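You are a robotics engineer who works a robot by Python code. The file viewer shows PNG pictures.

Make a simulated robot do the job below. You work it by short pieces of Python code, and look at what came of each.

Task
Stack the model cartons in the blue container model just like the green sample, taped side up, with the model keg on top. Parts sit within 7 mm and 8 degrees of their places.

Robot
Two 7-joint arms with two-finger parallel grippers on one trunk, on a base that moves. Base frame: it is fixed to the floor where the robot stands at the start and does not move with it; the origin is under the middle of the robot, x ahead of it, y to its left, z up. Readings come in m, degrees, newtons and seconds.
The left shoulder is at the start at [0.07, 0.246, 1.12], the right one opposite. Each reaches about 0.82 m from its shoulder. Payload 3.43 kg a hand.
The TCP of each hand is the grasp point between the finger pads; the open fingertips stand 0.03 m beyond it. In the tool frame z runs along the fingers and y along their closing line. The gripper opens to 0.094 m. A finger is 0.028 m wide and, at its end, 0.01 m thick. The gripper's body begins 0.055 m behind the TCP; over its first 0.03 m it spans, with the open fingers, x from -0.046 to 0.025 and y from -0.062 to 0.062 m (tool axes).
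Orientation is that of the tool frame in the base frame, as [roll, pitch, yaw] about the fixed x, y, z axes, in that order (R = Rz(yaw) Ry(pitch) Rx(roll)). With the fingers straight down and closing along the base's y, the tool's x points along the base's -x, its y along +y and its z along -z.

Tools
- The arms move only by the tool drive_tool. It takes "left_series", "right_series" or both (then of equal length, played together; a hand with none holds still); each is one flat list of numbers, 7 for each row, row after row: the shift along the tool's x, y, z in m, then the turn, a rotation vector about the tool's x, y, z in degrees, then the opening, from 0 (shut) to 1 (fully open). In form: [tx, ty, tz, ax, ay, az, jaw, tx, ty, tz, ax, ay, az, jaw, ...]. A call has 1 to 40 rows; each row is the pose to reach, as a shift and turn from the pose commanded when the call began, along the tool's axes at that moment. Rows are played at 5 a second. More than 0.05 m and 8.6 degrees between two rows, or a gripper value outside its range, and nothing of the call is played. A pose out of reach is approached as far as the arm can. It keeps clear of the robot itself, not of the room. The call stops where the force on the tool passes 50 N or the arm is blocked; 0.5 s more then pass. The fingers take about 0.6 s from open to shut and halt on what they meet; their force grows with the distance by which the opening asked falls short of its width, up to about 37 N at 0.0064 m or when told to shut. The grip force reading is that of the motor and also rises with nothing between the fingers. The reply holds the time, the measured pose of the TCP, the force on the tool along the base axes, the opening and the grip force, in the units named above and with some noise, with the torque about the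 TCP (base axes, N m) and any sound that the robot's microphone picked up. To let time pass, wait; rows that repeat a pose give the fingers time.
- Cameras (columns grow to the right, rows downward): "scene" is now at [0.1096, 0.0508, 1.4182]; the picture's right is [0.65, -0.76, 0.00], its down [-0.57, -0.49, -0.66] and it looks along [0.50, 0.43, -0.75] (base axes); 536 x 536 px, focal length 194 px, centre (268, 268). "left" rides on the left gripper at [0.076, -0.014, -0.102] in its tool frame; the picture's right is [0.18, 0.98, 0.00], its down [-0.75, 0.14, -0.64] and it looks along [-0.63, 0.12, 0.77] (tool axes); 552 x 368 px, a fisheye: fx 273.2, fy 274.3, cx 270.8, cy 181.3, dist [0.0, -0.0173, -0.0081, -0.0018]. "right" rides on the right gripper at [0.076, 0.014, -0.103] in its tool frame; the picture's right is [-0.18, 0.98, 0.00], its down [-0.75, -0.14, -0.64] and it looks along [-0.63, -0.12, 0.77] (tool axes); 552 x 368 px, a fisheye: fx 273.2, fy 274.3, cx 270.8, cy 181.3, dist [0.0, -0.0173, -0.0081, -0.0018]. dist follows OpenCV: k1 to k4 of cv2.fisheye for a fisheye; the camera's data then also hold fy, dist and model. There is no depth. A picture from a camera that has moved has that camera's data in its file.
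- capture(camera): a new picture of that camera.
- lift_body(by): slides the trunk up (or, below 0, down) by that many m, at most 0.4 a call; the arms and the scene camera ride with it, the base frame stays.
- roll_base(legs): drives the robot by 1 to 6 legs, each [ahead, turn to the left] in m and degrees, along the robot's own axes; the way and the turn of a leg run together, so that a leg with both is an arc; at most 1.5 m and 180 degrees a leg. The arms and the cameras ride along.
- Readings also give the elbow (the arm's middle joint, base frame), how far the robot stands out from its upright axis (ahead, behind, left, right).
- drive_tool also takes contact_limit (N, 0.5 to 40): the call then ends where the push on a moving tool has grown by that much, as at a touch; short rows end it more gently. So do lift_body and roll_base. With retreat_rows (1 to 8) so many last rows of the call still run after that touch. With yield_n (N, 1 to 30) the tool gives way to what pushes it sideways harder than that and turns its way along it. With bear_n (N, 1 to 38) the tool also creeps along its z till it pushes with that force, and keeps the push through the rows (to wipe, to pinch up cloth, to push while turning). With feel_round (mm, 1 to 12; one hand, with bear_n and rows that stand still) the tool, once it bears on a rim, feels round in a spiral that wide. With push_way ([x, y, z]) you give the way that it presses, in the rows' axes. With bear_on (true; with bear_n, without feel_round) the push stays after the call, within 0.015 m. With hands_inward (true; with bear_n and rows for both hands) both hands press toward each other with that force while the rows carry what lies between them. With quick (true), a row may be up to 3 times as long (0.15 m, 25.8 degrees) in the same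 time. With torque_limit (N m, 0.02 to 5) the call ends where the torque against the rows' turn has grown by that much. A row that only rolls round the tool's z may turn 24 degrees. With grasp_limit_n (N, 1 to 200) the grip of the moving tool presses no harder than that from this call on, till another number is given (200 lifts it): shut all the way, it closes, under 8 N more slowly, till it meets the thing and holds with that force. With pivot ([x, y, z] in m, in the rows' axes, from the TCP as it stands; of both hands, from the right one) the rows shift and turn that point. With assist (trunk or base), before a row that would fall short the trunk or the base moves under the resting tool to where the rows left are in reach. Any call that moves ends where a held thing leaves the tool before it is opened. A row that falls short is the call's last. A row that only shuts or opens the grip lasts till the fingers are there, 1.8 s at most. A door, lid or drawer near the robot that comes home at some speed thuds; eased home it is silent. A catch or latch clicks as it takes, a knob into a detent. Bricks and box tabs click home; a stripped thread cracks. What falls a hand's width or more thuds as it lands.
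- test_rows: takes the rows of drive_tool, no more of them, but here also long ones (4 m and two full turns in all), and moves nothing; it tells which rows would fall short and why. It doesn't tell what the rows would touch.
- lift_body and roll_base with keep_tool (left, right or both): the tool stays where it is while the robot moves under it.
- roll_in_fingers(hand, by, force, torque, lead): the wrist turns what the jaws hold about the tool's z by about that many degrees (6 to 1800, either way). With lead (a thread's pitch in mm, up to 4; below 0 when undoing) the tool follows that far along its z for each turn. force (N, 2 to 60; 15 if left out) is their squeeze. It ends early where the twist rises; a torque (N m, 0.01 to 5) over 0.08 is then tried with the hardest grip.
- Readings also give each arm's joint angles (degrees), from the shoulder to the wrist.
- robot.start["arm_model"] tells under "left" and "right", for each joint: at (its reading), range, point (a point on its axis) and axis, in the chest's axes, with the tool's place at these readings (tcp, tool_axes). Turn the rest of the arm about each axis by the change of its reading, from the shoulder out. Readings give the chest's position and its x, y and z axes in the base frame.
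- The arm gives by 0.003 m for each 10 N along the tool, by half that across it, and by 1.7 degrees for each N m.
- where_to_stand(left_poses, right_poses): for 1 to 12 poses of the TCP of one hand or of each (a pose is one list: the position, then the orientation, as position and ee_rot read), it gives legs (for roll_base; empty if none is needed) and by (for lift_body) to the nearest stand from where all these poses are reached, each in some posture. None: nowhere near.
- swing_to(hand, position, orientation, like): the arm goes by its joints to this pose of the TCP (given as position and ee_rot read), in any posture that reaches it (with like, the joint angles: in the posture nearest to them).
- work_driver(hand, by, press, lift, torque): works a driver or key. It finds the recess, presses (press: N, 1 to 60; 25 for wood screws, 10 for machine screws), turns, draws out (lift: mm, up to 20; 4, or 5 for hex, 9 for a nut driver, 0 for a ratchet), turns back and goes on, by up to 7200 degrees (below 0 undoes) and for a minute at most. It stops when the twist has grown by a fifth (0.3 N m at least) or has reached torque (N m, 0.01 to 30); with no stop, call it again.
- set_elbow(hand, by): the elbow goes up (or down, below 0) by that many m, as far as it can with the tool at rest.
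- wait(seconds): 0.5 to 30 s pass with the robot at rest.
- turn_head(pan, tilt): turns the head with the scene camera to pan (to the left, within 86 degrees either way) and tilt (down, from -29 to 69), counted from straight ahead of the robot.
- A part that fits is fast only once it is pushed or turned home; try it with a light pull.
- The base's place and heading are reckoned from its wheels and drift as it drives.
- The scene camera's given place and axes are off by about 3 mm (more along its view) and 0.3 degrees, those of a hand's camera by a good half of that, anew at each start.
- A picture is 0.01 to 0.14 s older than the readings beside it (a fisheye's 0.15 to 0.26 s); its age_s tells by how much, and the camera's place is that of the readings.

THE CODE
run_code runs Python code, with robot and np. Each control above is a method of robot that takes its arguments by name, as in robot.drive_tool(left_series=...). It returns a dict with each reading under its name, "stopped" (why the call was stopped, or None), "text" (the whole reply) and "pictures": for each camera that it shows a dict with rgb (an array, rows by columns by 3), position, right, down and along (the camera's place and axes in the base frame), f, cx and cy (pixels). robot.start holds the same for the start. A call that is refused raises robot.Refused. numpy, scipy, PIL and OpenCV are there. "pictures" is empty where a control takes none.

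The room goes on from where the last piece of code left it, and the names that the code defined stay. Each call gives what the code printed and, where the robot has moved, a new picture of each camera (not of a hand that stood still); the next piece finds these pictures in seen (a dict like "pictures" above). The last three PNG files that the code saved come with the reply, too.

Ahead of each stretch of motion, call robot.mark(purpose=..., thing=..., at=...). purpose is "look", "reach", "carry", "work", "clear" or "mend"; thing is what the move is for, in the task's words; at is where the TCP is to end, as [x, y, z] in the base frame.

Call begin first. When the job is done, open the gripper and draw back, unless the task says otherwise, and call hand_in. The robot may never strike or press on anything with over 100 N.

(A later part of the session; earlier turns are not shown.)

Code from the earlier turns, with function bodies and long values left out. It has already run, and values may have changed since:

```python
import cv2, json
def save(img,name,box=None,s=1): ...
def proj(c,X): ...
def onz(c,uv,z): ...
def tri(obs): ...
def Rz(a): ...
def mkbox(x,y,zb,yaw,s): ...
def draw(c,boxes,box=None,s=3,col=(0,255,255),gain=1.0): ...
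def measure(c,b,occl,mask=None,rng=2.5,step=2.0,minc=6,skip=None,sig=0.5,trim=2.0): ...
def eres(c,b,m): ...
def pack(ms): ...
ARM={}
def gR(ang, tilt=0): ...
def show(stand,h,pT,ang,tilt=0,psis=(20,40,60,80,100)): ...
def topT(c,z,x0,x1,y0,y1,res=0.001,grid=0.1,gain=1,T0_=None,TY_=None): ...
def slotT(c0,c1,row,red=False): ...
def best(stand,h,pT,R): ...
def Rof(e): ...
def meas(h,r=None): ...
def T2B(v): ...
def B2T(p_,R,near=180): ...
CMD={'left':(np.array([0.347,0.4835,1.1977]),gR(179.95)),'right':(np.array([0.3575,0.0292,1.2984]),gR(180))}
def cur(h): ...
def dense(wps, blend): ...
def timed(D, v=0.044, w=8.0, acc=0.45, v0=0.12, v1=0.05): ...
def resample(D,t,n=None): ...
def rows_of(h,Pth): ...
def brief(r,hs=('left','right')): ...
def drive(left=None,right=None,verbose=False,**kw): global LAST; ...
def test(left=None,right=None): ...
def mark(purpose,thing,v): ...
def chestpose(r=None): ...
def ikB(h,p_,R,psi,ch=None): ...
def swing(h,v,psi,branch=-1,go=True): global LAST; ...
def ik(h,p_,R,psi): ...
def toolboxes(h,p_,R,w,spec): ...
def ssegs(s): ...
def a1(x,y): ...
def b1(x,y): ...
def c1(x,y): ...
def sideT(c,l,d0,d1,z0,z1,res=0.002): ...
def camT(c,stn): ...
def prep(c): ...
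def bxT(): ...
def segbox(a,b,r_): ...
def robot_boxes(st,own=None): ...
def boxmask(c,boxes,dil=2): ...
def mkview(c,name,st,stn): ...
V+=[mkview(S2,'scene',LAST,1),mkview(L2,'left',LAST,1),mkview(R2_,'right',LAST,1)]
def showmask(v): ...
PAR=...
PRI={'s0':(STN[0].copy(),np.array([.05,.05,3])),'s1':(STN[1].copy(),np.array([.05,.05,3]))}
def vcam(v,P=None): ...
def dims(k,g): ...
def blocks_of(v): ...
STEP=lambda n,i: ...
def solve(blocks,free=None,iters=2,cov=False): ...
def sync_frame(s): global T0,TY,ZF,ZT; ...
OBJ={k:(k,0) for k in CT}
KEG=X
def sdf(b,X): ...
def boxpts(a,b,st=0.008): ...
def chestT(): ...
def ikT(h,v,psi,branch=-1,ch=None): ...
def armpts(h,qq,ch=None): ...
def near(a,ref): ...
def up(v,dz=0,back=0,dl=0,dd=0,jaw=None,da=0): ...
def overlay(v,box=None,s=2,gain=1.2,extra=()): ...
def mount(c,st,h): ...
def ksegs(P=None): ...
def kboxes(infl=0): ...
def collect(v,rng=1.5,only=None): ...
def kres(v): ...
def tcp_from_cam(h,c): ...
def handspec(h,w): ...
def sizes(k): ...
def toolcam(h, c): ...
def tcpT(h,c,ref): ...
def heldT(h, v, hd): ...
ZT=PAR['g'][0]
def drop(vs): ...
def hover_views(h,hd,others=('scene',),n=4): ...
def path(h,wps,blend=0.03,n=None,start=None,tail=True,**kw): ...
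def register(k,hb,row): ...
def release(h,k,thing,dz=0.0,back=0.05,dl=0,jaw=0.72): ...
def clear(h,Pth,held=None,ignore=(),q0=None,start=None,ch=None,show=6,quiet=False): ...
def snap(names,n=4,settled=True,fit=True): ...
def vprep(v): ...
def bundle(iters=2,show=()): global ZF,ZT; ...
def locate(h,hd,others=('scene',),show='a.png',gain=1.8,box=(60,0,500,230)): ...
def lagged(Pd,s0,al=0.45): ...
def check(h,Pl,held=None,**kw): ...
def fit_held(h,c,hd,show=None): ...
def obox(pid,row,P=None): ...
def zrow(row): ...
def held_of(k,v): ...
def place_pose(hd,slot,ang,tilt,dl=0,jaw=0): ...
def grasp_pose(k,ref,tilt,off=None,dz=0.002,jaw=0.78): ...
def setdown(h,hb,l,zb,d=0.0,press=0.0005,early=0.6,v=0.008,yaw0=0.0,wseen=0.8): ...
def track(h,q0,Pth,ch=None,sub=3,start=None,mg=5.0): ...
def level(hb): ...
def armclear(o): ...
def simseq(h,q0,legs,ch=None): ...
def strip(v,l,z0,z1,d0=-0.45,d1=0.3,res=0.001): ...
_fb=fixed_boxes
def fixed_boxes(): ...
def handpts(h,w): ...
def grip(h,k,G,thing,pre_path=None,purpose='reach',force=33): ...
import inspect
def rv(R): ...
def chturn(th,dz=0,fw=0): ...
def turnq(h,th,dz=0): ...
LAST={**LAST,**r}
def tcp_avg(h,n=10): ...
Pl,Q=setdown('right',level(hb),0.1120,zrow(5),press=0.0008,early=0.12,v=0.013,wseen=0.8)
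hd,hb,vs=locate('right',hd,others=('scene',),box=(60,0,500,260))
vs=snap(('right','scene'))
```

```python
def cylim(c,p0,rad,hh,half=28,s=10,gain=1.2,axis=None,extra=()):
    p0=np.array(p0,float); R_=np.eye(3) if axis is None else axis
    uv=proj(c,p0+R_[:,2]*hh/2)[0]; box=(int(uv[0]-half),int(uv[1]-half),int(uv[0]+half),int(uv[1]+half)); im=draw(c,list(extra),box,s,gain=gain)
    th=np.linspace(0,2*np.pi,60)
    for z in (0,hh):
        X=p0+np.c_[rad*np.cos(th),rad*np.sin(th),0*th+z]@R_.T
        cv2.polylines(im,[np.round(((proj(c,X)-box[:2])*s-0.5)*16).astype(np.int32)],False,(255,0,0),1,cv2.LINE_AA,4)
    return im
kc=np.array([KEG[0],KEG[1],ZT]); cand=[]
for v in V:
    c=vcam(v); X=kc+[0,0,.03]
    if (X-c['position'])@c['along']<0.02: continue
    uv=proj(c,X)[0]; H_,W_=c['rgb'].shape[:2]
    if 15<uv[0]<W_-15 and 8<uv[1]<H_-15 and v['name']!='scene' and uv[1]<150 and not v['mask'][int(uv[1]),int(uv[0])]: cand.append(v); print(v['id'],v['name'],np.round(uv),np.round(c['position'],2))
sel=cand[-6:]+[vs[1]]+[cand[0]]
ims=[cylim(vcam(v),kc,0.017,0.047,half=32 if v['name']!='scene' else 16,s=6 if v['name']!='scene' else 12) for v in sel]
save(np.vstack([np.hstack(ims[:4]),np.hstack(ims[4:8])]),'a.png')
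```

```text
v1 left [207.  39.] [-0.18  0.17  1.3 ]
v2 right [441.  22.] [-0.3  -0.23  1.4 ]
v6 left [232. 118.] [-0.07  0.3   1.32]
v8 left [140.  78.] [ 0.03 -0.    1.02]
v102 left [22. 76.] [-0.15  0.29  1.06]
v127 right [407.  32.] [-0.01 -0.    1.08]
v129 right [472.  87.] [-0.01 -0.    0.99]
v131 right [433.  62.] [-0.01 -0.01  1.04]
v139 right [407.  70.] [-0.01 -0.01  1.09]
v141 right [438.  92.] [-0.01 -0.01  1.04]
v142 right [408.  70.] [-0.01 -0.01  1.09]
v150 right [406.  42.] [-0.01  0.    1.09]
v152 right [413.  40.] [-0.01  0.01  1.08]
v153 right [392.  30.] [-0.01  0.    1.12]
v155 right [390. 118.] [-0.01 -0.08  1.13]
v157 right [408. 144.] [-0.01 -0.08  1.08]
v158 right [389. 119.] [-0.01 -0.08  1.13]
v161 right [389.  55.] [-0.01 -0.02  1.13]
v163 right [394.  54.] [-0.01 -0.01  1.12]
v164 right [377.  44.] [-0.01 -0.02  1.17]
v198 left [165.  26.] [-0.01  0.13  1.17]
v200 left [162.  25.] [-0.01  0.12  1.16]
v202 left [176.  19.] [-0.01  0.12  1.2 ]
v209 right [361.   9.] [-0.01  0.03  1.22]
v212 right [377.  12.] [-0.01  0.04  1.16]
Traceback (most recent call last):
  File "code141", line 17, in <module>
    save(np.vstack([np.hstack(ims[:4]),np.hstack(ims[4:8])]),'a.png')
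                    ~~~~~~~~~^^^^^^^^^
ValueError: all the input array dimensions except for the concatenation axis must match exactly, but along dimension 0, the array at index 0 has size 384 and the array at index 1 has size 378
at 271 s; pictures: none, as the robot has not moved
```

```python
VV={v['id']:v for v in V}
def tile(ims,n,sz=384):
    ims=[cv2.resize(i,(sz,sz)) for i in ims]; ims+= [np.zeros((sz,sz,3),np.uint8)]*(-len(ims)%n)
    return np.vstack([np.hstack(ims[i:i+n]) for i in range(0,len(ims),n)])
sel=[VV[k] for k in ('v8','v102','v129','v141','v157','v200','v212')]+[vs[1]]
save(tile([cylim(vcam(v),kc,0.017,0.047,half=40 if v['name']!='scene' else 16,s=5 if v['name']!='scene' else 12) for v in sel],4),'a.png')
```

```text
at 271 s; pictures: a.png
```

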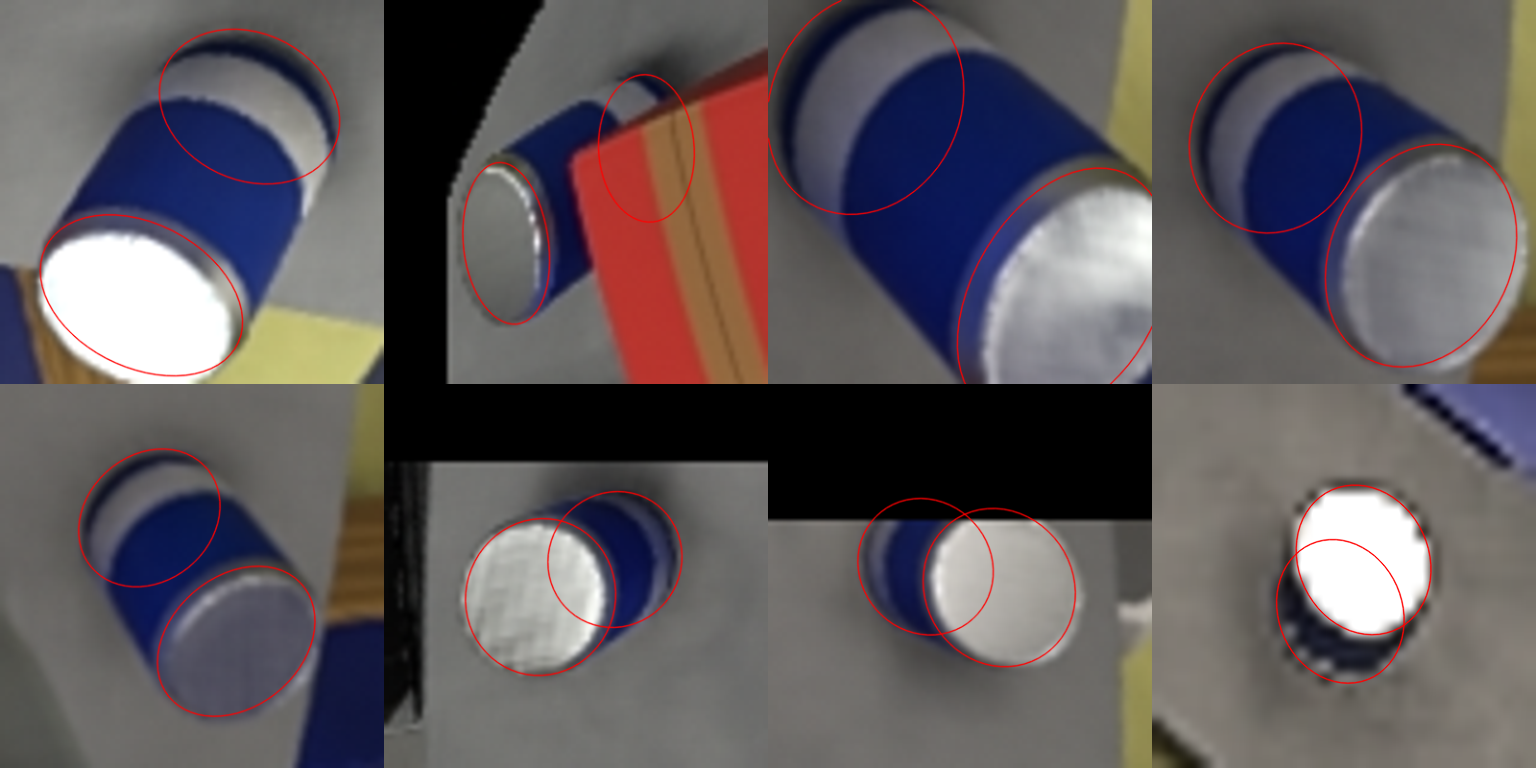

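```python
from scipy.ndimage import map_coordinates as _mc, gaussian_filter as _gf
from scipy.optimize import minimize as _mini
def sil(c,p0,rad,hh,R_=np.eye(3),n=72):
    th=np.linspace(0,2*np.pi,n,endpoint=False); X=np.vstack([p0+np.c_[rad*np.cos(th),rad*np.sin(th),0*th+z]@R_.T for z in np.linspace(0,hh,2)])
    uv=proj(c,X); hull=cv2.convexHull(uv.astype(np.float32),returnPoints=False)[:,0]; P=uv[hull]; P=np.r_[P,P[:1]]
    s=np.r_[0,np.cumsum(np.linalg.norm(np.diff(P,axis=0),axis=1))]; t=np.linspace(0,s[-1],140,endpoint=False)
    Q_=np.c_[np.interp(t,s,P[:,0]),np.interp(t,s,P[:,1])]; T_=np.roll(Q_,-1,0)-np.roll(Q_,1,0); T_/=np.linalg.norm(T_,axis=1)[:,None]
    return Q_,np.c_[T_[:,1],-T_[:,0]]
def edge_score(c,img,Q_,N_,mask=None,e=0.7):
    f=lambda U:np.stack([_mc(img[...,k],[U[:,1]-0.5,U[:,0]-0.5],order=1,mode='nearest') for k in range(3)],1)
    g=np.linalg.norm(f(Q_+e*N_)-f(Q_-e*N_),axis=1); 
    if mask is not None: g=g*(~mask[np.clip(Q_[:,1].astype(int),0,mask.shape[0]-1),np.clip(Q_[:,0].astype(int),0,mask.shape[1]-1)])
    return np.mean(np.sqrt(g+4))
sel=[VV[k] for k in ('v8','v129','v131','v139','v141','v150','v157','v158','v198','v200','v202')]
CS=[(vcam(v),_gf(np.asarray(v['cam']['rgb'],float),(0.6,0.6,0)),v['mask']) for v in sel]
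def cost(x): return -sum(edge_score(c,im,*sil(c,np.r_[x[:2]/1000,ZT],x[2]/1000,x[3]/1000),m) for c,im,m in CS)
x0=np.array([KEG[0]*1000,KEG[1]*1000,17,50]); o=_mini(cost,x0,method='Nelder-Mead',options=dict(initial_simplex=np.r_[[x0],x0+np.eye(4)*0.8],xatol=0.02,fatol=1e-3)); print(o.x,o.fun)
kc=np.r_[o.x[:2]/1000,ZT]; KR,KH=o.x[2]/1000,o.x[3]/1000
sel=[VV[k] for k in ('v8','v102','v129','v141','v157','v200','v212')]+[vs[1]]
save(tile([cylim(vcam(v),kc,KR,KH,half=48 if v['name']!='scene' else 16,s=4 if v['name']!='scene' else 12) for v in sel],4),'a.png')
```

```text
[-118.5599   67.7577   16.5833   49.4072] -62.39770941872531
at 271 s; pictures: a.png
```

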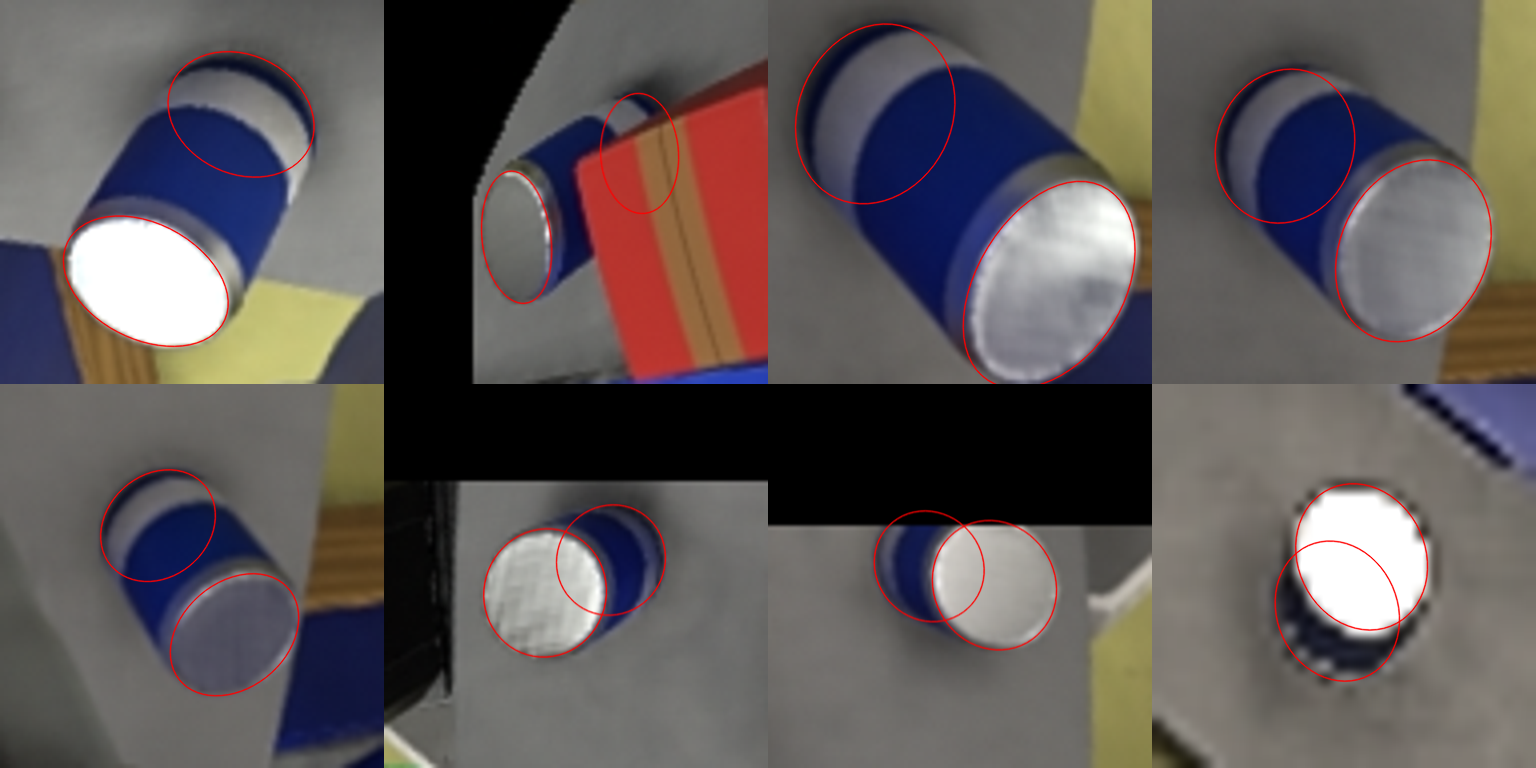

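```python
LAY=[('Y',0,3,1),('R',3,4,1),('B',4,6,1),('W',6,7,1),('W',0,1,2),('B',1,3,2),('Y',4,7,2),('R',0,1,3),('W',1,2,3),('Y',2,5,3),('B',5,7,3),('B',1,3,4),('W',3,4,4),('B',4,6,4),('R',6,7,4),('B',0,2,5),('W',2,3,5),('Y',3,6,5)]
def sboxes(x):
    out=[]
    for t,a,b,row in LAY:
        p_=np.r_[x[0],x[1],0]+Rz(x[3])@np.array([0,(3.5-(a+b)/2)*0.045,0]); out.append(mkbox(p_[0],p_[1],x[2]+(row-1)*0.04,90+x[3],sizes(t+'1')))
    return out
sx=np.array([0.303,0.354,0.925,0.0]); cand=[]
for v in V:
    c=vcam(v); X=np.array([0.303,0.31,1.15])
    if (X-c['position'])@c['along']<0.02: continue
    uv=proj(c,X)[0]; H_,W_=c['rgb'].shape[:2]
    if 15<uv[0]<W_-15 and 8<uv[1]<H_-15 and not v['mask'][int(uv[1]),int(uv[0])]: cand.append(v)
print([(v['id'],v['name'],v['stn']) for v in cand if v['name']!='scene']); print([(v['id'],v['stn']) for v in cand if v['name']=='scene'])
```

```text
[('v179', 'left', 1)]
[('v0', 0), ('v9', 1), ('v12', 1), ('v103', 1), ('v105', 1), ('v107', 1), ('v110', 1), ('v113', 1), ('v115', 1), ('v117', 1), ('v119', 1), ('v121', 1), ('v125', 1), ('v128', 1), ('v130', 1), ('v132', 1), ('v134', 1), ('v136', 1), ('v138', 1), ('v140', 1), ('v143', 1), ('v145', 1), ('v147', 1), ('v149', 1), ('v151', 1), ('v154', 1), ('v156', 1), ('v159', 1), ('v162', 1), ('v165', 1), ('v171', 1), ('v185', 1), ('v187', 1), ('v189', 1), ('v197', 1), ('v204', 2), ('v208', 2), ('v210', 2), ('v213', 2), ('v215', 2)]
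at 271 s; pictures: none, as the robot has not moved
```

```python
from scipy.optimize import least_squares as _ls
svs=[VV[k] for k in ('v0','v9','v12','v204','v208','v206','v6','v1') if k in VV]
sx=np.array([0.303,0.354,0.925,0.0])
for rg in (3,2.5,1.8,1.5):
    Ms=[]
    bs=sboxes(sx)
    for v in svs:
        c=vcam(v)
        for i,b in enumerate(bs):
            m=measure(c,b,bs,v['mask'],rng=rg if v['name']=='scene' else rg*1.5,skip=None)
            if m: Ms.append((c,i,pack(m)))
    def res(x):
        bs=sboxes(x); return np.concatenate([eres(c,bs[i],m) for c,i,m in Ms])
    o=_ls(res,sx,x_scale=[.001,.001,.001,.3],loss='soft_l1',f_scale=0.4); sx=o.x; print(np.round(sx,4),len(o.fun),np.median(abs(o.fun)).round(2))
bs=sboxes(sx); yc=bs[-1]['c']; print('yellow centre',yc)
kv=[VV[k] for k in ('v0','v9','v12','v204','v208')]
CS=[(vcam(v),_gf(np.asarray(v['cam']['rgb'],float),(0.4,0.4,0)),None) for v in kv]; zk=sx[2]+0.2
def cost(x): return -sum(edge_score(c,im,*sil(c,np.r_[x[:2]/1000,zk],0.0168,0.0494),m) for c,im,m in CS)
x0=yc[:2]*1000; o=_mini(cost,x0,method='Nelder-Mead',options=dict(initial_simplex=np.r_[[x0],x0+np.eye(2)*2],xatol=0.05,fatol=1e-3)); print('sample keg minus yellow centre, mm',o.x-x0)
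ims=[cylim(vcam(v),np.r_[yc[:2],zk],0.0168,0.0494,half=34,s=8,extra=bs[-4:],gain=1.1) for v in (VV['v0'],VV['v9'],VV['v204'])]
save(tile(ims,3,520),'a.png')
save(draw(vcam(VV['v204']),bs,(255,200,365,300),9,gain=1.1),'b.png')
```

```text
[0.3003 0.3562 0.9206 0.0416] 1679 0.32
[ 0.2999  0.3561  0.9206 -0.0168] 1618 0.32
[ 0.3     0.3561  0.9205 -0.0203] 1681 0.3
[0.3002 0.3562 0.9204 0.0021] 1648 0.28
yellow centre [0.3002 0.3112 1.0998]
sample keg minus yellow centre, mm [-1.6378 -1.0014]
at 271 s; pictures: a.png, b.png
```

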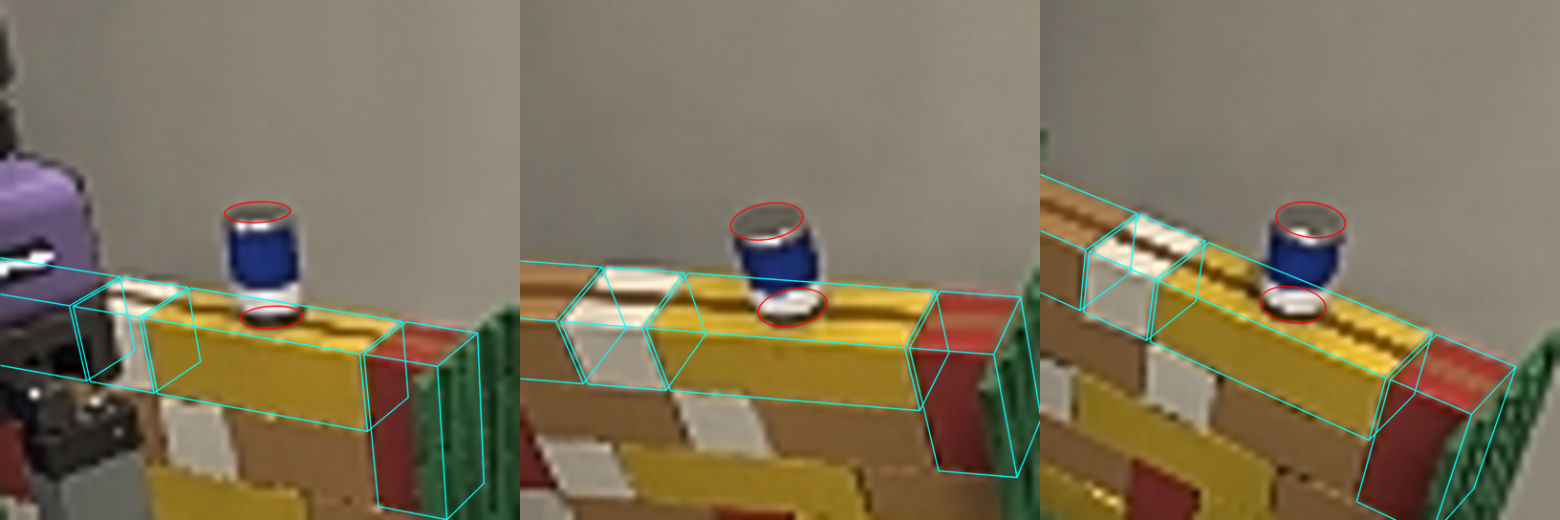

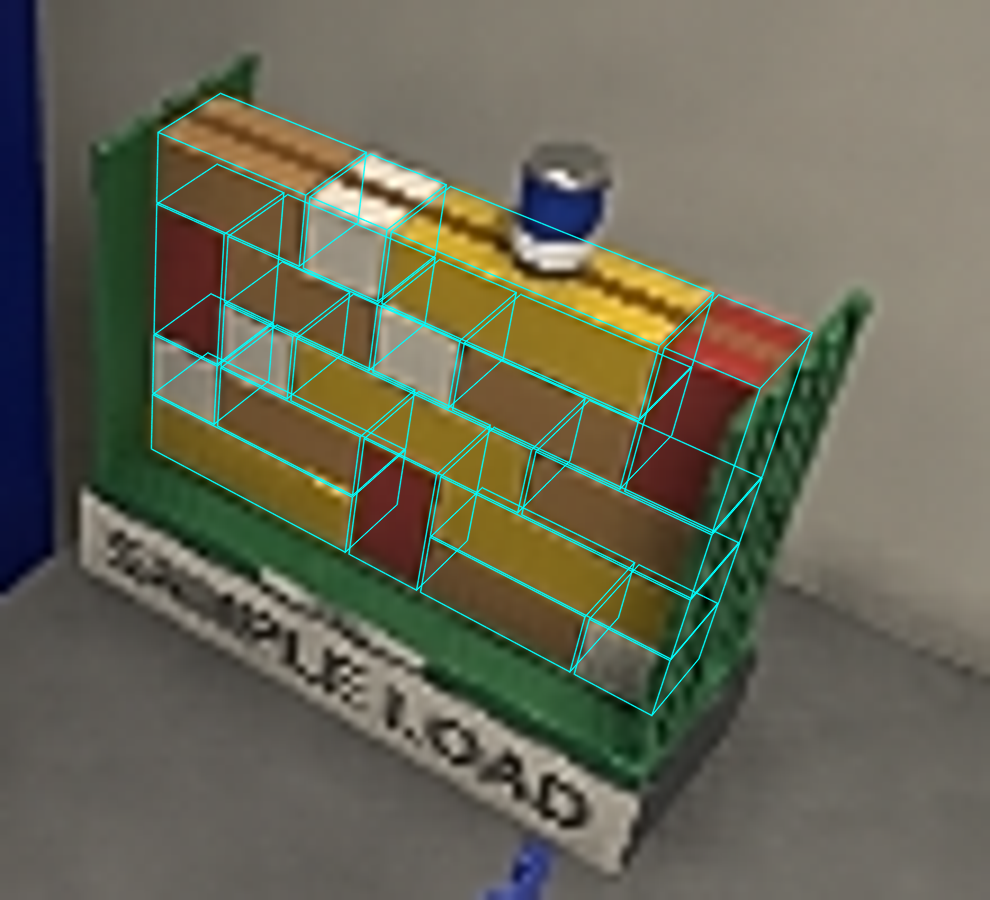

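```python
KEG=np.r_[kc[:2],ZT+KH]
cr=cur('right'); Rw=np.r_[0.17,-0.30,1.17,275,0,0.72]
PlR=path('right',[up(cr,0.055,dd=0.02,dl=-0.04),Rw],blend=0.04,v=0.04)
check('right',PlR)
for a in (150,165,180):
    Gk=np.r_[kc[:2],ZT+0.039,a,0,0.62]; P1=up(Gk,0.055)
    PlL=path('left',[np.r_[-0.15,0.16,1.13,128+(a-128)*0.6,1,0.66],up(Gk,0.16,dd=-0.012),P1],blend=0.05,v=0.036)
    print(a,len(PlL),len(PlR)); check('left',np.r_[PlL,[up(Gk,0.025),Gk]],show=9)
    test(left=np.r_[PlL,[up(Gk,0.025),Gk]],right=PlR)
```

```text
clear right (15 rows): finger-B6 22.1@0, finger-W5 37.0@0, finger-wl 40.3@0, finger-R1 61.3@0, finger-B5 61.4@0, finger-Y4 69.5@2
   joint margins [ 20  34  60  16 121   5 132] end q [ 119  113   87  109  -23 -159   10] psi 113
   with lag: finger-B6 20.2@0, finger-W5 36.9@1, finger-wl 37.9@0, finger-R1 59.1@0, finger-B5 59.3@0
150 14 15
 clear left (16 rows): arm-OTHER 28.4@12, body-OTHER 33.2@9, finger-keg 4.7@16, finger-table 9.0@16, finger-OTHER 47.0@8, finger-floor 26.7@16, arm-W5 51.6@16, arm-B6 52.0@16, body-keg 40.6@16
   joint margins [ 22   5  91  26 102  90 125] end q [105 -18  51  96 -62 -54  47] psi 49
   with lag: arm-OTHER 28.4@14, body-OTHER 32.9@10, finger-keg 4.7@16, finger-table 13.5@17, finger-OTHER 47.5@8
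test(16 rows): every row is in reach
165 14 15
 clear left (16 rows): arm-OTHER 28.4@12, body-OTHER 34.8@8, finger-keg 6.9@16, finger-table 9.0@16, finger-OTHER 55.7@8, arm-W5 51.6@16, arm-B6 52.0@16, finger-floor 35.8@16, body-keg 40.6@16
   joint margins [ 20   5  90  25 102  90 109] end q [105 -18  51  96 -62 -54  63] psi 49
   with lag: arm-OTHER 28.4@14, body-OTHER 34.2@10, finger-keg 6.9@16, finger-table 13.5@17, finger-OTHER 55.7@9
test(16 rows): every row is in reach
180 14 15
 clear left (16 rows): arm-OTHER 28.5@12, body-OTHER 33.8@10, finger-table 9.0@16, finger-keg 10.4@16, arm-W5 51.6@16, arm-B6 52.0@16, finger-OTHER 65.0@8, body-keg 40.6@16, arm-wl 61.0@16
   joint margins [ 18   5  92  25 102  90  94] end q [105 -18  51  96 -62 -54  78] psi 50
   with lag: arm-OTHER 28.5@14, body-OTHER 33.1@10, finger-keg 10.4@16, finger-table 13.5@17, arm-W5 52.5@17
test(16 rows): every row is in reach
at 271 s; pictures: scene
```

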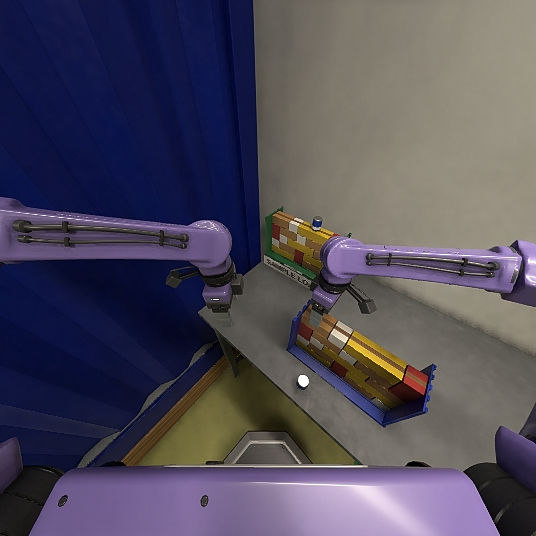

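```python
zg=0.039
def kegsim(h,a,b,tilt=0):
    s=cur(h); Gk=np.r_[kc[:2],ZT+zg,a,tilt,0.62]; Qk=np.r_[0,-0.045,zrow(6)+zg,b,tilt,0.36]
    if h=='right': w1=[up(s,0.03,dd=-0.03,da=(a-s[3])*0.15),np.r_[-0.135,0.085,1.12,s[3]+(a-s[3])*0.8,tilt,0.64],up(Gk,0.13,dd=-0.012),up(Gk,0.055),Gk]
    else: w1=[np.r_[-0.15,0.16,1.13,128+(a-128)*0.6,1,0.66],up(Gk,0.16,dd=-0.012),up(Gk,0.055),Gk]
    w2=[up(Gk,0.15,jaw=0.36),np.r_[-0.09,0.035,1.14,(a+b)/2,tilt,0.36],up(Qk,0.04,dd=-0.01),Qk]
    q=LAST[h+'_joint angles']; print(h,a,b)
    for w in (w1,w2):
        Pl=path(h,w,blend=0.04,start=s,v=0.036); q=clear(h,Pl,q0=q,start=s,ignore=('keg',),show=5)[0]; s=Pl[-1]
kegsim('left',170,150)
for a,b in ((180,180),(200,200),(200,230),(225,225)): kegsim('right',a,b)
```

```text
left 170 150
 clear left (15 rows): arm-OTHER 29.8@10, body-OTHER 34.2@10, finger-table 9.0@15, finger-OTHER 58.5@8, arm-W5 51.6@15
   joint margins [ 19   5  90  25 102  90 105] end q [105 -18  51  96 -62 -54  67] psi 49
 clear left (15 rows): arm-OTHER -16.5@10, body-OTHER -9.3@11, finger-OTHER 3.3@10, finger-Y4 10.3@15, finger-table 15.2@0
   joint margins [-175 -229 -228  -15   69    3   50] end q [  88 -231  314   -9   95  161 -122] psi 132
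right 180 180
 clear right (19 rows): finger-table 9.0@19, arm-W5 38.5@19, finger-B6 19.5@0, arm-B6 40.3@19, arm-Y4 47.4@19
   joint margins [22 23 89  4 73 75 13] end q [123   0  26 129 -91 -25 159] psi 26
 clear right (15 rows): finger-Y4 10.3@15, finger-table 15.2@0, arm-W5 40.7@0, arm-B6 42.6@0, arm-Y4 48.4@0
   joint margins [  7  23 109   1  75  55  14] end q [ 161   83   26  143  -46 -108  130] psi 84
right 200 200
 clear right (17 rows): finger-table 9.0@17, arm-W5 38.6@17, finger-B6 20.0@0, arm-B6 40.5@17, arm-Y4 47.4@17
   joint margins [25 33 89  4 73 75 33] end q [117  10  30 129 -91 -37 139] psi 38
 clear right (15 rows): finger-Y4 10.3@15, finger-table 15.2@0, arm-W5 40.7@0, arm-B6 42.6@0, arm-Y4 48.4@0
   joint margins [  5  34 106   1  74  56  34] end q [ 162   82   25  143  -46 -107  109] psi 84
right 200 230
 clear right (17 rows): finger-table 9.0@17, arm-W5 38.6@17, finger-B6 20.0@0, arm-B6 40.5@17, arm-Y4 47.4@17
   joint margins [25 33 89  4 73 75 33] end q [117  10  30 129 -91 -37 139] psi 38
 clear right (15 rows): finger-Y4 10.3@15, finger-table 15.2@0, arm-W5 40.7@0, arm-B6 42.6@0, arm-Y4 48.4@0
   joint margins [  5  34 105   1  74  56  34] end q [ 162   82   25  143  -46 -107   79] psi 84
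right 225 225
 clear right (15 rows): finger-table 9.0@15, arm-W5 38.7@15, finger-B6 20.2@0, finger-floor 20.3@15, arm-B6 40.6@15
   joint margins [30 42 89  4 72 75 59] end q [112  19  35 129 -92 -48 113] psi 49
 clear right (15 rows): finger-Y4 10.3@15, finger-table 15.2@0, arm-W5 40.7@0, finger-floor 22.1@0, arm-B6 42.6@0
   joint margins [  5  42 101   1  73  56  59] end q [ 162   82   25  143  -46 -107   84] psi 84
at 271 s; pictures: none, as the robot has not moved
```

```python
c_,Rc_=chestT(); bT=np.r_[c_[:2],0]; print(np.round(c_,3),np.degrees(np.arctan2(Rc_[1,0],Rc_[0,0])))
fx=fixed_boxes(); allb={**fx,**{k:obox(*o) for k,o in OBJ.items()}}
cr=cur('right'); Rw=np.r_[0.12,-0.02,1.16,275,0,0.72]
PlR=path('right',[up(cr,0.05,dd=0.02,dl=-0.02),Rw],blend=0.04,v=0.036); qR=check('right',PlR); qL=np.array(LAST['left_joint angles'])
def ride(h,v,q,th):
    c=chturn(th); X,rad=armpts(h,q,c); p_=bT+Rz(th)@(v[:3]-bT); F,Bd=handpts(h,0.068); HP=p_+np.r_[F,Bd]@gR(v[3]+th,v[4]).T
    dd={k:min((sdf(b,X)-rad).min(),sdf(b,HP).min()) for k,b in allb.items()}; k=min(dd,key=dd.get); return np.r_[p_,v[3]+th,v[4:]],k,dd
for th in (-5,-10,-15,-20,-25,-30):
    a=ride('right',Rw,qR,th); b=ride('left',cur('left'),qL,th); print(th,'R',np.round(a[0][:3],3),a[1],'%.3f fence %.3f'%(a[2][a[1]],a[2]['fence']),'| L',np.round(b[0][:3],3),b[1],'%.3f'%b[2][b[1]])
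for th in (-20,-25,-30):
    ch=chturn(th); s=ride('left',cur('left'),qL,th)[0]; vR=ride('right',Rw,qR,th)[0]; XR,rR=armpts('right',qR,ch); F,Bd=handpts('right',0.068); HR=vR[:3]+np.r_[F,Bd][::5]@gR(vR[3],vR[4]).T
    a,b=170,140; Gk=np.r_[kc[:2],ZT+zg,a,0,0.62]; Qk=np.r_[0,-0.045,zrow(6)+zg,b,0,0.36]; q=qL
    for w in ([np.r_[-0.13,0.10,1.11,s[3]+(a-s[3])*0.7,1,0.66],up(Gk,0.13,dd=-0.012),up(Gk,0.055),Gk],[up(Gk,0.15,jaw=0.36),np.r_[-0.09,0.035,1.14,(a+b)/2,0,0.36],up(Qk,0.04,dd=-0.01),Qk]):
        Pl=path('left',w,blend=0.04,start=s,v=0.036); qs=track('left',q,Pl,ch,sub=2,start=s); q=qs[-1]; s=Pl[-1]
        mg=np.minimum(qs-ARM['left']['rng'][:,0],ARM['left']['rng'][:,1]-qs).min(0); X,rad=armpts('left',q,ch); F,Bd=handpts('left',0.05); X=np.r_[X,s[:3]+np.r_[F,Bd][::5]@gR(s[3],s[4]).T]; rad=np.r_[rad,np.zeros(len(X)-len(rad))]
        dO=(np.linalg.norm(X[:,None]-np.r_[XR,HR][None],axis=2)-np.r_[rR,np.zeros(len(HR))][None]-rad[:,None]).min()
        print(th,'margins',np.round(mg).astype(int),'q',np.round(q).astype(int),'other %.3f'%dO)
```

```text
[-0.425 -0.044  1.253] 39.83067755957893
 clear right (10 rows): finger-B6 21.3@0, finger-wl 38.0@0, finger-W5 38.3@0, finger-R1 60.4@0, finger-B5 60.6@0, finger-Y4 68.4@5
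   joint margins [ 32  68  89  25 121  50 132] end q [ 138   73   53  115  -36 -114   21] psi 83
   with lag: finger-B6 19.8@0, finger-wl 36.6@0, finger-W5 38.1@0, finger-R1 58.6@0, finger-B5 58.8@0
-5 R [ 0.12  -0.068  1.16 ] Y4 0.087 fence 0.199 | L [-0.148  0.265  1.154] wl 0.130
-10 R [ 0.116 -0.115  1.16 ] wr 0.075 fence 0.164 | L [-0.123  0.24   1.154] wl 0.099
-15 R [ 0.108 -0.162  1.16 ] wr 0.065 fence 0.131 | L [-0.099  0.213  1.154] wl 0.074
-20 R [ 0.095 -0.208  1.16 ] wr 0.067 fence 0.101 | L [-0.078  0.183  1.154] wl 0.061
-25 R [ 0.079 -0.253  1.16 ] fence 0.075 fence 0.075 | L [-0.059  0.152  1.154] wl 0.059
-30 R [ 0.059 -0.296  1.16 ] fence 0.052 fence 0.052 | L [-0.044  0.119  1.154] wl 0.063
-20 margins [ 14   5 101  17 108  91 102] q [123 -18  34 113 -56 -26  70] other 0.251
-20 margins [ 29   7  82  22 110  83 102] q [125 -13  63  81 -24 -79  39] other 0.080
-25 margins [ 12   5 101  13 107  91  99] q [126 -18  31 117 -57 -20  73] other 0.278
-25 margins [ 26   7  85  18 108  86 100] q [128  -8  60  87 -25 -76  40] other 0.111
-30 margins [  9   5 101   8 105  91  95] q [128 -18  27 121 -59 -14  77] other 0.306
-30 margins [ 23   7  88  14 106  88  96] q [130  -2  58  93 -25 -74  42] other 0.145
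at 271 s; pictures: none, as the robot has not moved
```

```python
qR=np.array(LAST['right_joint angles'])
for fw in (-0.09,-0.12,-0.15):
  for a,b in ((200,215),(225,235)):
    ch=chturn(0,0,fw); sh=ch[0]-c_; s=cur('right'); s[:3]+=sh
    Gk=np.r_[kc[:2],ZT+zg,a,0,0.62]; Qk=np.r_[0,-0.045,zrow(6)+zg,b,0,0.36]; q=qR; print(fw,a,b,np.round(s,3))
    for w in ([np.r_[-0.135,0.06,1.09,s[3]+(a-s[3])*0.6,0,0.66],up(Gk,0.12,dd=-0.012),up(Gk,0.055),Gk],[up(Gk,0.15,jaw=0.36),np.r_[-0.09,0.035,1.14,(a+b)/2,0,0.36],up(Qk,0.04,dd=-0.01),Qk],[up(Qk,0.07,jaw=0.62),np.r_[-0.03,-0.2,1.2,b,0,0.62]]):
        Pl=path('right',w,blend=0.04,start=s,v=0.036); q=clear('right',Pl,q0=q,start=s,ch=ch,ignore=('keg',),show=5)[0]; s=Pl[-1]
```

```text
-0.09 200 215 [ -0.068   0.054   1.105 269.881   0.      0.72 ]
 clear right (16 rows): finger-table 9.0@16, finger-W5 15.0@1, finger-B6 15.3@1, finger-Y4 23.8@2, arm-W5 45.9@16
   joint margins [38 42 89 19 90 76 57] end q [111  19  36 113 -74 -47 115] psi 46
 clear right (15 rows): finger-Y4 10.3@15, finger-table 15.2@0, arm-W5 47.9@0, arm-Y4 52.0@0, arm-B6 52.2@0
   joint margins [ 21  42 101  19  91  71  57] end q [145  62  36 124 -46 -91  79] psi 68
 clear right (10 rows): finger-Y4 16.0@0, finger-W5 40.1@0, finger-R3 42.0@0, finger-B2 56.0@0, finger-W4 56.0@0
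   joint margins [  5  45  62   8 119   5  57] end q [ 127  102   85  136   -2 -159  113] psi 106
-0.09 225 235 [ -0.068   0.054   1.105 269.881   0.      0.72 ]
 clear right (13 rows): finger-table 9.0@13, finger-W5 15.0@1, finger-B6 15.3@0, finger-floor 20.3@13, finger-Y4 24.6@1
   joint margins [40 47 89 19 87 76 80] end q [107  24  41 113 -77 -53  92] psi 53
 clear right (15 rows): finger-Y4 10.3@15, finger-table 15.2@0, finger-floor 22.1@0, arm-W5 47.1@0, arm-B6 51.2@0
   joint margins [25 47 97 19 88 67 80] end q [141  65  41 124 -46 -94  62] psi 72
 clear right (10 rows): finger-Y4 16.0@0, finger-W5 43.8@0, finger-R3 45.7@0, finger-B2 56.0@0, finger-W4 56.0@0
   joint margins [  5  45  63   8 119   5  77] end q [ 127  102   84  136   -2 -159   93] psi 106
-0.12 200 215 [ -0.091   0.035   1.105 269.881   0.      0.72 ]
 clear right (16 rows): finger-table 9.0@16, finger-W5 27.5@0, finger-Y4 28.5@0, arm-W5 48.6@16, arm-Y4 51.9@16
   joint margins [40 42 89 25 95 76 64] end q [109  19  38 107 -69 -49 108] psi 47
 clear right (15 rows): finger-Y4 10.3@15, finger-table 15.2@0, arm-W5 50.5@0, arm-B6 53.3@0, finger-floor 33.5@0
   joint margins [ 25  42 101  26  96  72  64] end q [140  58  39 117 -44 -89  76] psi 66
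 clear right (10 rows): finger-Y4 16.0@0, finger-W5 40.1@0, finger-R3 42.0@0, finger-B2 56.0@0, finger-W4 56.0@0
   joint margins [  5  49  88  13 121   5  58] end q [ 151   98   59  131   -5 -159  113] psi 107
-0.12 225 235 [ -0.091   0.035   1.105 269.881   0.      0.72 ]
 clear right (13 rows): finger-table 9.0@13, finger-floor 20.3@13, arm-W5 47.6@13, finger-W5 28.1@0, finger-Y4 29.1@0
   joint margins [42 46 89 25 92 76 86] end q [105  23  42 107 -72 -55  86] psi 53
 clear right (15 rows): finger-Y4 10.3@15, finger-table 15.2@0, finger-floor 22.1@0, arm-W5 49.5@0, arm-Y4 53.0@0
   joint margins [30 46 96 26 93 69 86] end q [136  61  44 117 -45 -92  58] psi 70
 clear right (10 rows): finger-Y4 16.0@0, finger-W5 43.8@0, finger-R3 45.7@0, finger-B2 56.0@0, finger-W4 56.0@0
   joint margins [  5  49  88  13 120   5  78] end q [ 151   98   59  131   -5 -159   93] psi 107
-0.15 200 215 [ -0.115   0.016   1.105 269.881   0.      0.72 ]
 clear right (16 rows): finger-table 9.0@16, arm-W5 51.3@16, arm-B6 52.0@16, finger-floor 32.4@16, arm-Y4 54.0@16
   joint margins [ 42  41  89  25 100  76  70] end q [107  18  39 100 -64 -51 102] psi 47
 clear right (15 rows): finger-Y4 10.3@15, finger-table 15.2@0, arm-W5 52.9@0, arm-B6 53.3@0, finger-floor 33.5@0
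   joint margins [ 30  42 100  33 101  73  70] end q [136  54  41 110 -43 -88  72] psi 64
 clear right (10 rows): finger-Y4 16.0@0, finger-W5 40.1@0, finger-R3 42.0@0, finger-B2 56.0@0, finger-W4 56.0@0
   joint margins [  5  55 105  18 122  16  70] end q [ 165   92   41  126  -16 -148  102] psi 102
-0.15 225 235 [ -0.115   0.016   1.105 269.881   0.      0.72 ]
 clear right (13 rows): finger-table 9.0@13, finger-floor 20.3@13, arm-W5 50.1@13, arm-B6 52.0@13, arm-Y4 53.1@13
   joint margins [43 45 89 26 97 76 92] end q [104  22  44 100 -67 -56  80] psi 53
 clear right (15 rows): finger-Y4 10.3@15, finger-table 15.2@0, finger-floor 22.1@0, arm-W5 52.0@0, arm-B6 53.3@0
   joint margins [34 45 95 33 97 69 92] end q [132  56  46 110 -44 -91  55] psi 68
 clear right (10 rows): finger-Y4 16.0@0, finger-W5 43.8@0, finger-R3 45.7@0, finger-B2 56.0@0, finger-W4 56.0@0
   joint margins [  5  55 100  18 121  16  90] end q [ 165   92   41  126  -16 -148   82] psi 102
at 271 s; pictures: none, as the robot has not moved
```

```python
Gk=np.r_[kc[:2],ZT+zg,205,0,0.62]
mark('reach','model keg',Gk)
r=robot.roll_base(legs=[[-0.12,0]])
print(r['text']); LAST={**LAST,**r}
for h in ('left','right'): CMD[h]=tcp_avg(h)
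PAR['s3']=PAR['s2'].copy(); PRI['s3']=(PAR['s2'].copy(),np.array([0.05,0.05,3.])); CURS=3
vs=snap(('scene','right','left'),fit=False,settled=False)
save(overlay(vs[0],(250,170,490,400),4,1.3),'a.png')
save(overlay(vs[1],(0,0,552,368),2,1.3),'b.png')
```

```text
time_s: 272.5
left_position: [0.1661, 0.485, 1.1538]
left_ee_rot: [-179.8, 2.0, 147.5]
left_force: [0.2, 1.3, -1.5]
left_ft_torque: [-0.03, 0.05, -0.01]
left_width: 0.0676
left_finger_force: 0.1
left_joint angles: [147.8, 27.6, 46.4, 117.7, -24.6, -74.5, -11.2]
left_elbow: [-0.1552, 0.4664, 1.4675]
right_position: [0.3903, 0.374, 1.1041]
right_ee_rot: [179.7, -0.2, -71.2]
right_force: [1.1, -0.5, 0.0]
right_ft_torque: [-0.02, 0.04, -0.02]
right_width: 0.0676
right_finger_force: 0.0
right_joint angles: [126.6, 44.9, 57.9, 118.8, -43.4, -88.7, 40.1]
right_elbow: [0.5423, 0.0845, 1.374]
trunk travel left (down, up): [-0.834, 0.006]
robot x, y, heading: [0.0347, 0.0825, 59.1]
stands out: [0.487, 0.272, 0.436, 0.508]
chest position: [0.0408, 0.0874, 1.2533]
chest axes: [[0.5162, 0.8564, -0.0038], [-0.8564, 0.5162, 0.0], [0.0019, 0.0032, 1.0]]
head pan, tilt: [0.0, 44.9]
at 272 s; pictures: scene, right, left, a.png, b.png
```

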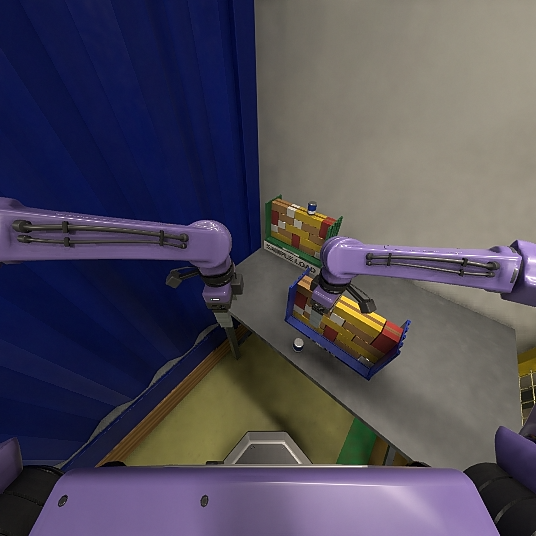

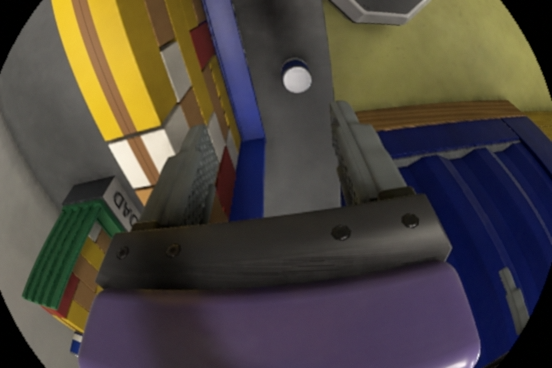

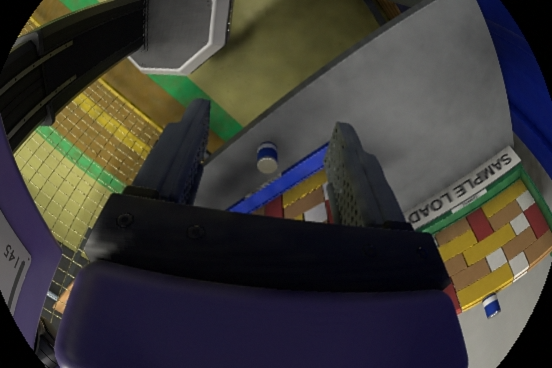

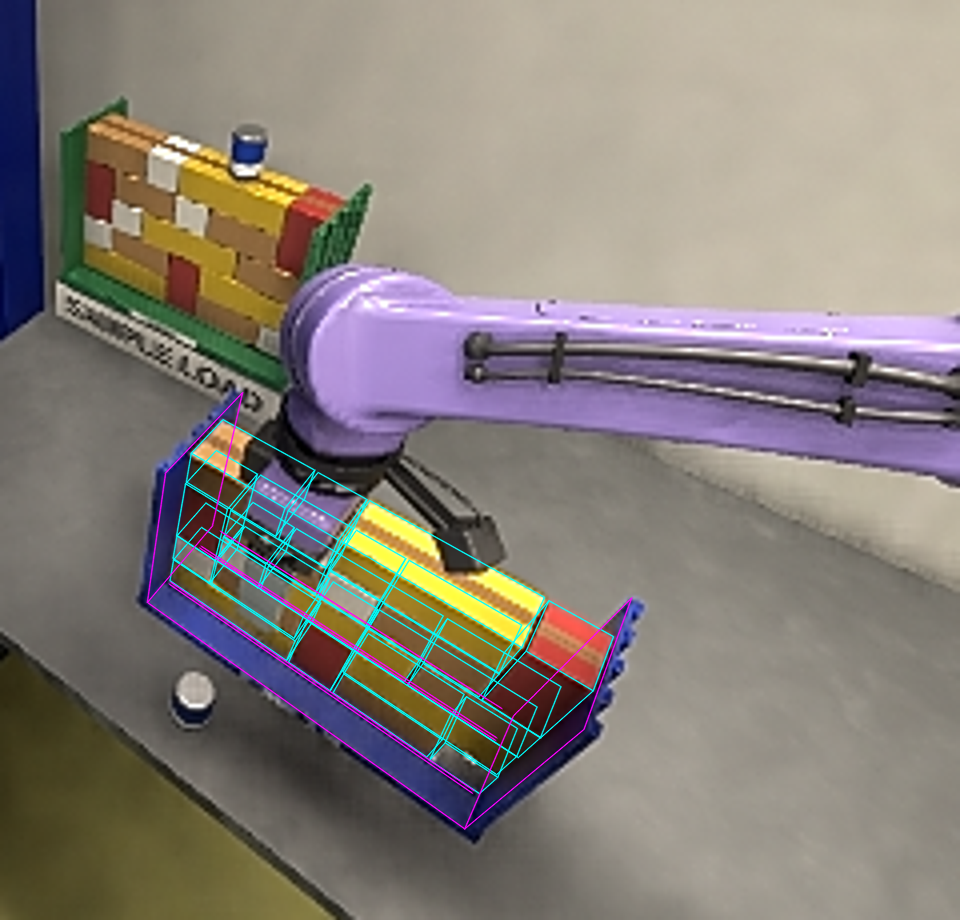

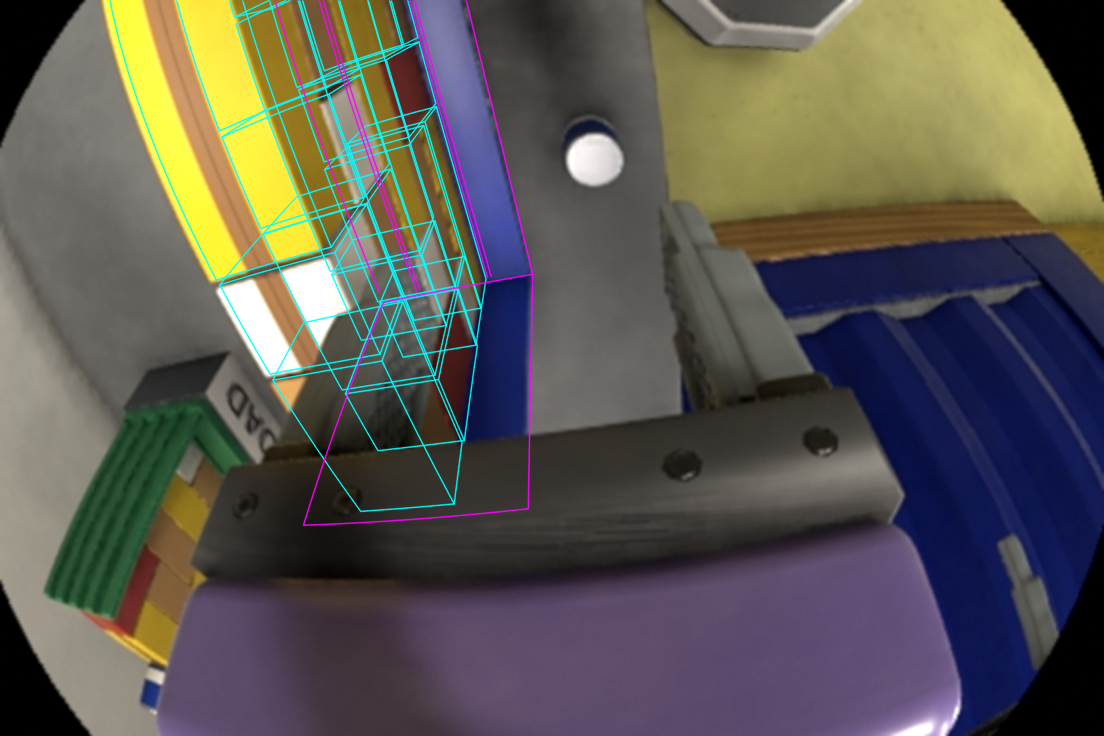

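```python
for v in vs: V.remove(v)
r=robot.capture(camera='scene'); print({k:r[k] for k in r if k.startswith('chest') or k.startswith('time') or k.startswith('robot')})
for h in ('left','right'): CMD[h]=tcp_avg(h); print(h,np.round(CMD[h][0],4),np.round(np.degrees(CMD[h][1][:2,2]),2))
LAST={**LAST,**{k:r[k] for k in r if k.startswith('chest')}}
vs=snap(('scene','right','left'),fit=False,settled=False)
for rg in (2.5,2,1.5):
    collect(vs[0],rg); n_,md,sd=solve(blocks_of(vs[0]),['s3'],3); print(n_,round(md,3),PAR['s3'])
for rg in (4,3,2):
    for v in vs[1:]: collect(v,rg)
    collect(vs[0],1.5)
    n_,md,sd=solve([b for v in vs for b in blocks_of(v)],['s3']+[v['id'] for v in vs],3); print(n_,round(md,3),PAR['s3'],np.round(sd['s3'],4))
for v in vs: print(v['name'],np.round(PAR[v['id']]*1000,1))
sync_frame('s3')
print(np.round(cur('left'),4),np.round(cur('right'),4))
save(tile([cylim(vcam(v),kc,KR,KH,half=32 if v['name']!='scene' else 16,s=6 if v['name']!='scene' else 12) for v in vs],3),'a.png')
s=cur('right'); a=205
Gk=np.r_[kc[:2],ZT+zg,a,0,0.62]; P1=up(Gk,0.06)
Pl=path('right',[np.r_[-0.128,0.055,1.08,s[3]+(a-s[3])*0.6,0,0.66],up(Gk,0.12,dd=-0.008),P1],blend=0.04,v=0.036)
check('right',np.r_[Pl,[up(Gk,0.03),Gk]],show=9); test(right=np.r_[Pl,[up(Gk,0.03),Gk]])
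```

```text
{}
left [0.1661 0.4851 1.1543] [ 1.58 -1.15]
right [0.3917 0.3751 1.1052] [-0.21 -0.22]
173 0.299 [ 0.4869  0.3711 19.291 ]
173 0.307 [ 0.4867  0.3714 19.3078]
171 0.301 [ 0.4868  0.3713 19.2801]
500 0.521 [ 0.4882  0.3731 19.0484] [0.0007 0.0006 0.105 ]
594 0.349 [ 0.489   0.3738 19.1461] [0.0006 0.0006 0.097 ]
580 0.265 [ 0.4891  0.3738 19.2086] [0.0006 0.0006 0.0966]
scene [ 0.5 -1.5  0.1  1.   0.3 -0.6]
right [ 1.2  0.3 -0.4 -2.4  0.1 -0.2]
left [-0.3  0.5 -0.1 -1.2 -1.1  0.3]
[ -0.2685   0.2114   1.1543 128.3328   1.952    0.72  ] [ -0.0916   0.0333   1.1052 269.5761  -0.144    0.72  ]
 clear right (15 rows): finger-keg 5.1@14, finger-table 9.0@15, finger-W5 27.5@0, arm-W5 48.4@15, finger-Y4 28.6@0, finger-floor 29.4@15, arm-Y4 51.8@15, arm-B6 52.0@15, finger-B6 36.2@0
   joint margins [41 43 89 25 95 75 68] end q [108  20  39 106 -69 -51 104] psi 48
   with lag: finger-keg 5.1@15, finger-table 14.1@16, finger-W5 27.3@0, finger-Y4 28.1@0, arm-W5 50.0@16
test(15 rows): every row is in reach
at 272 s; pictures: scene, a.png
```

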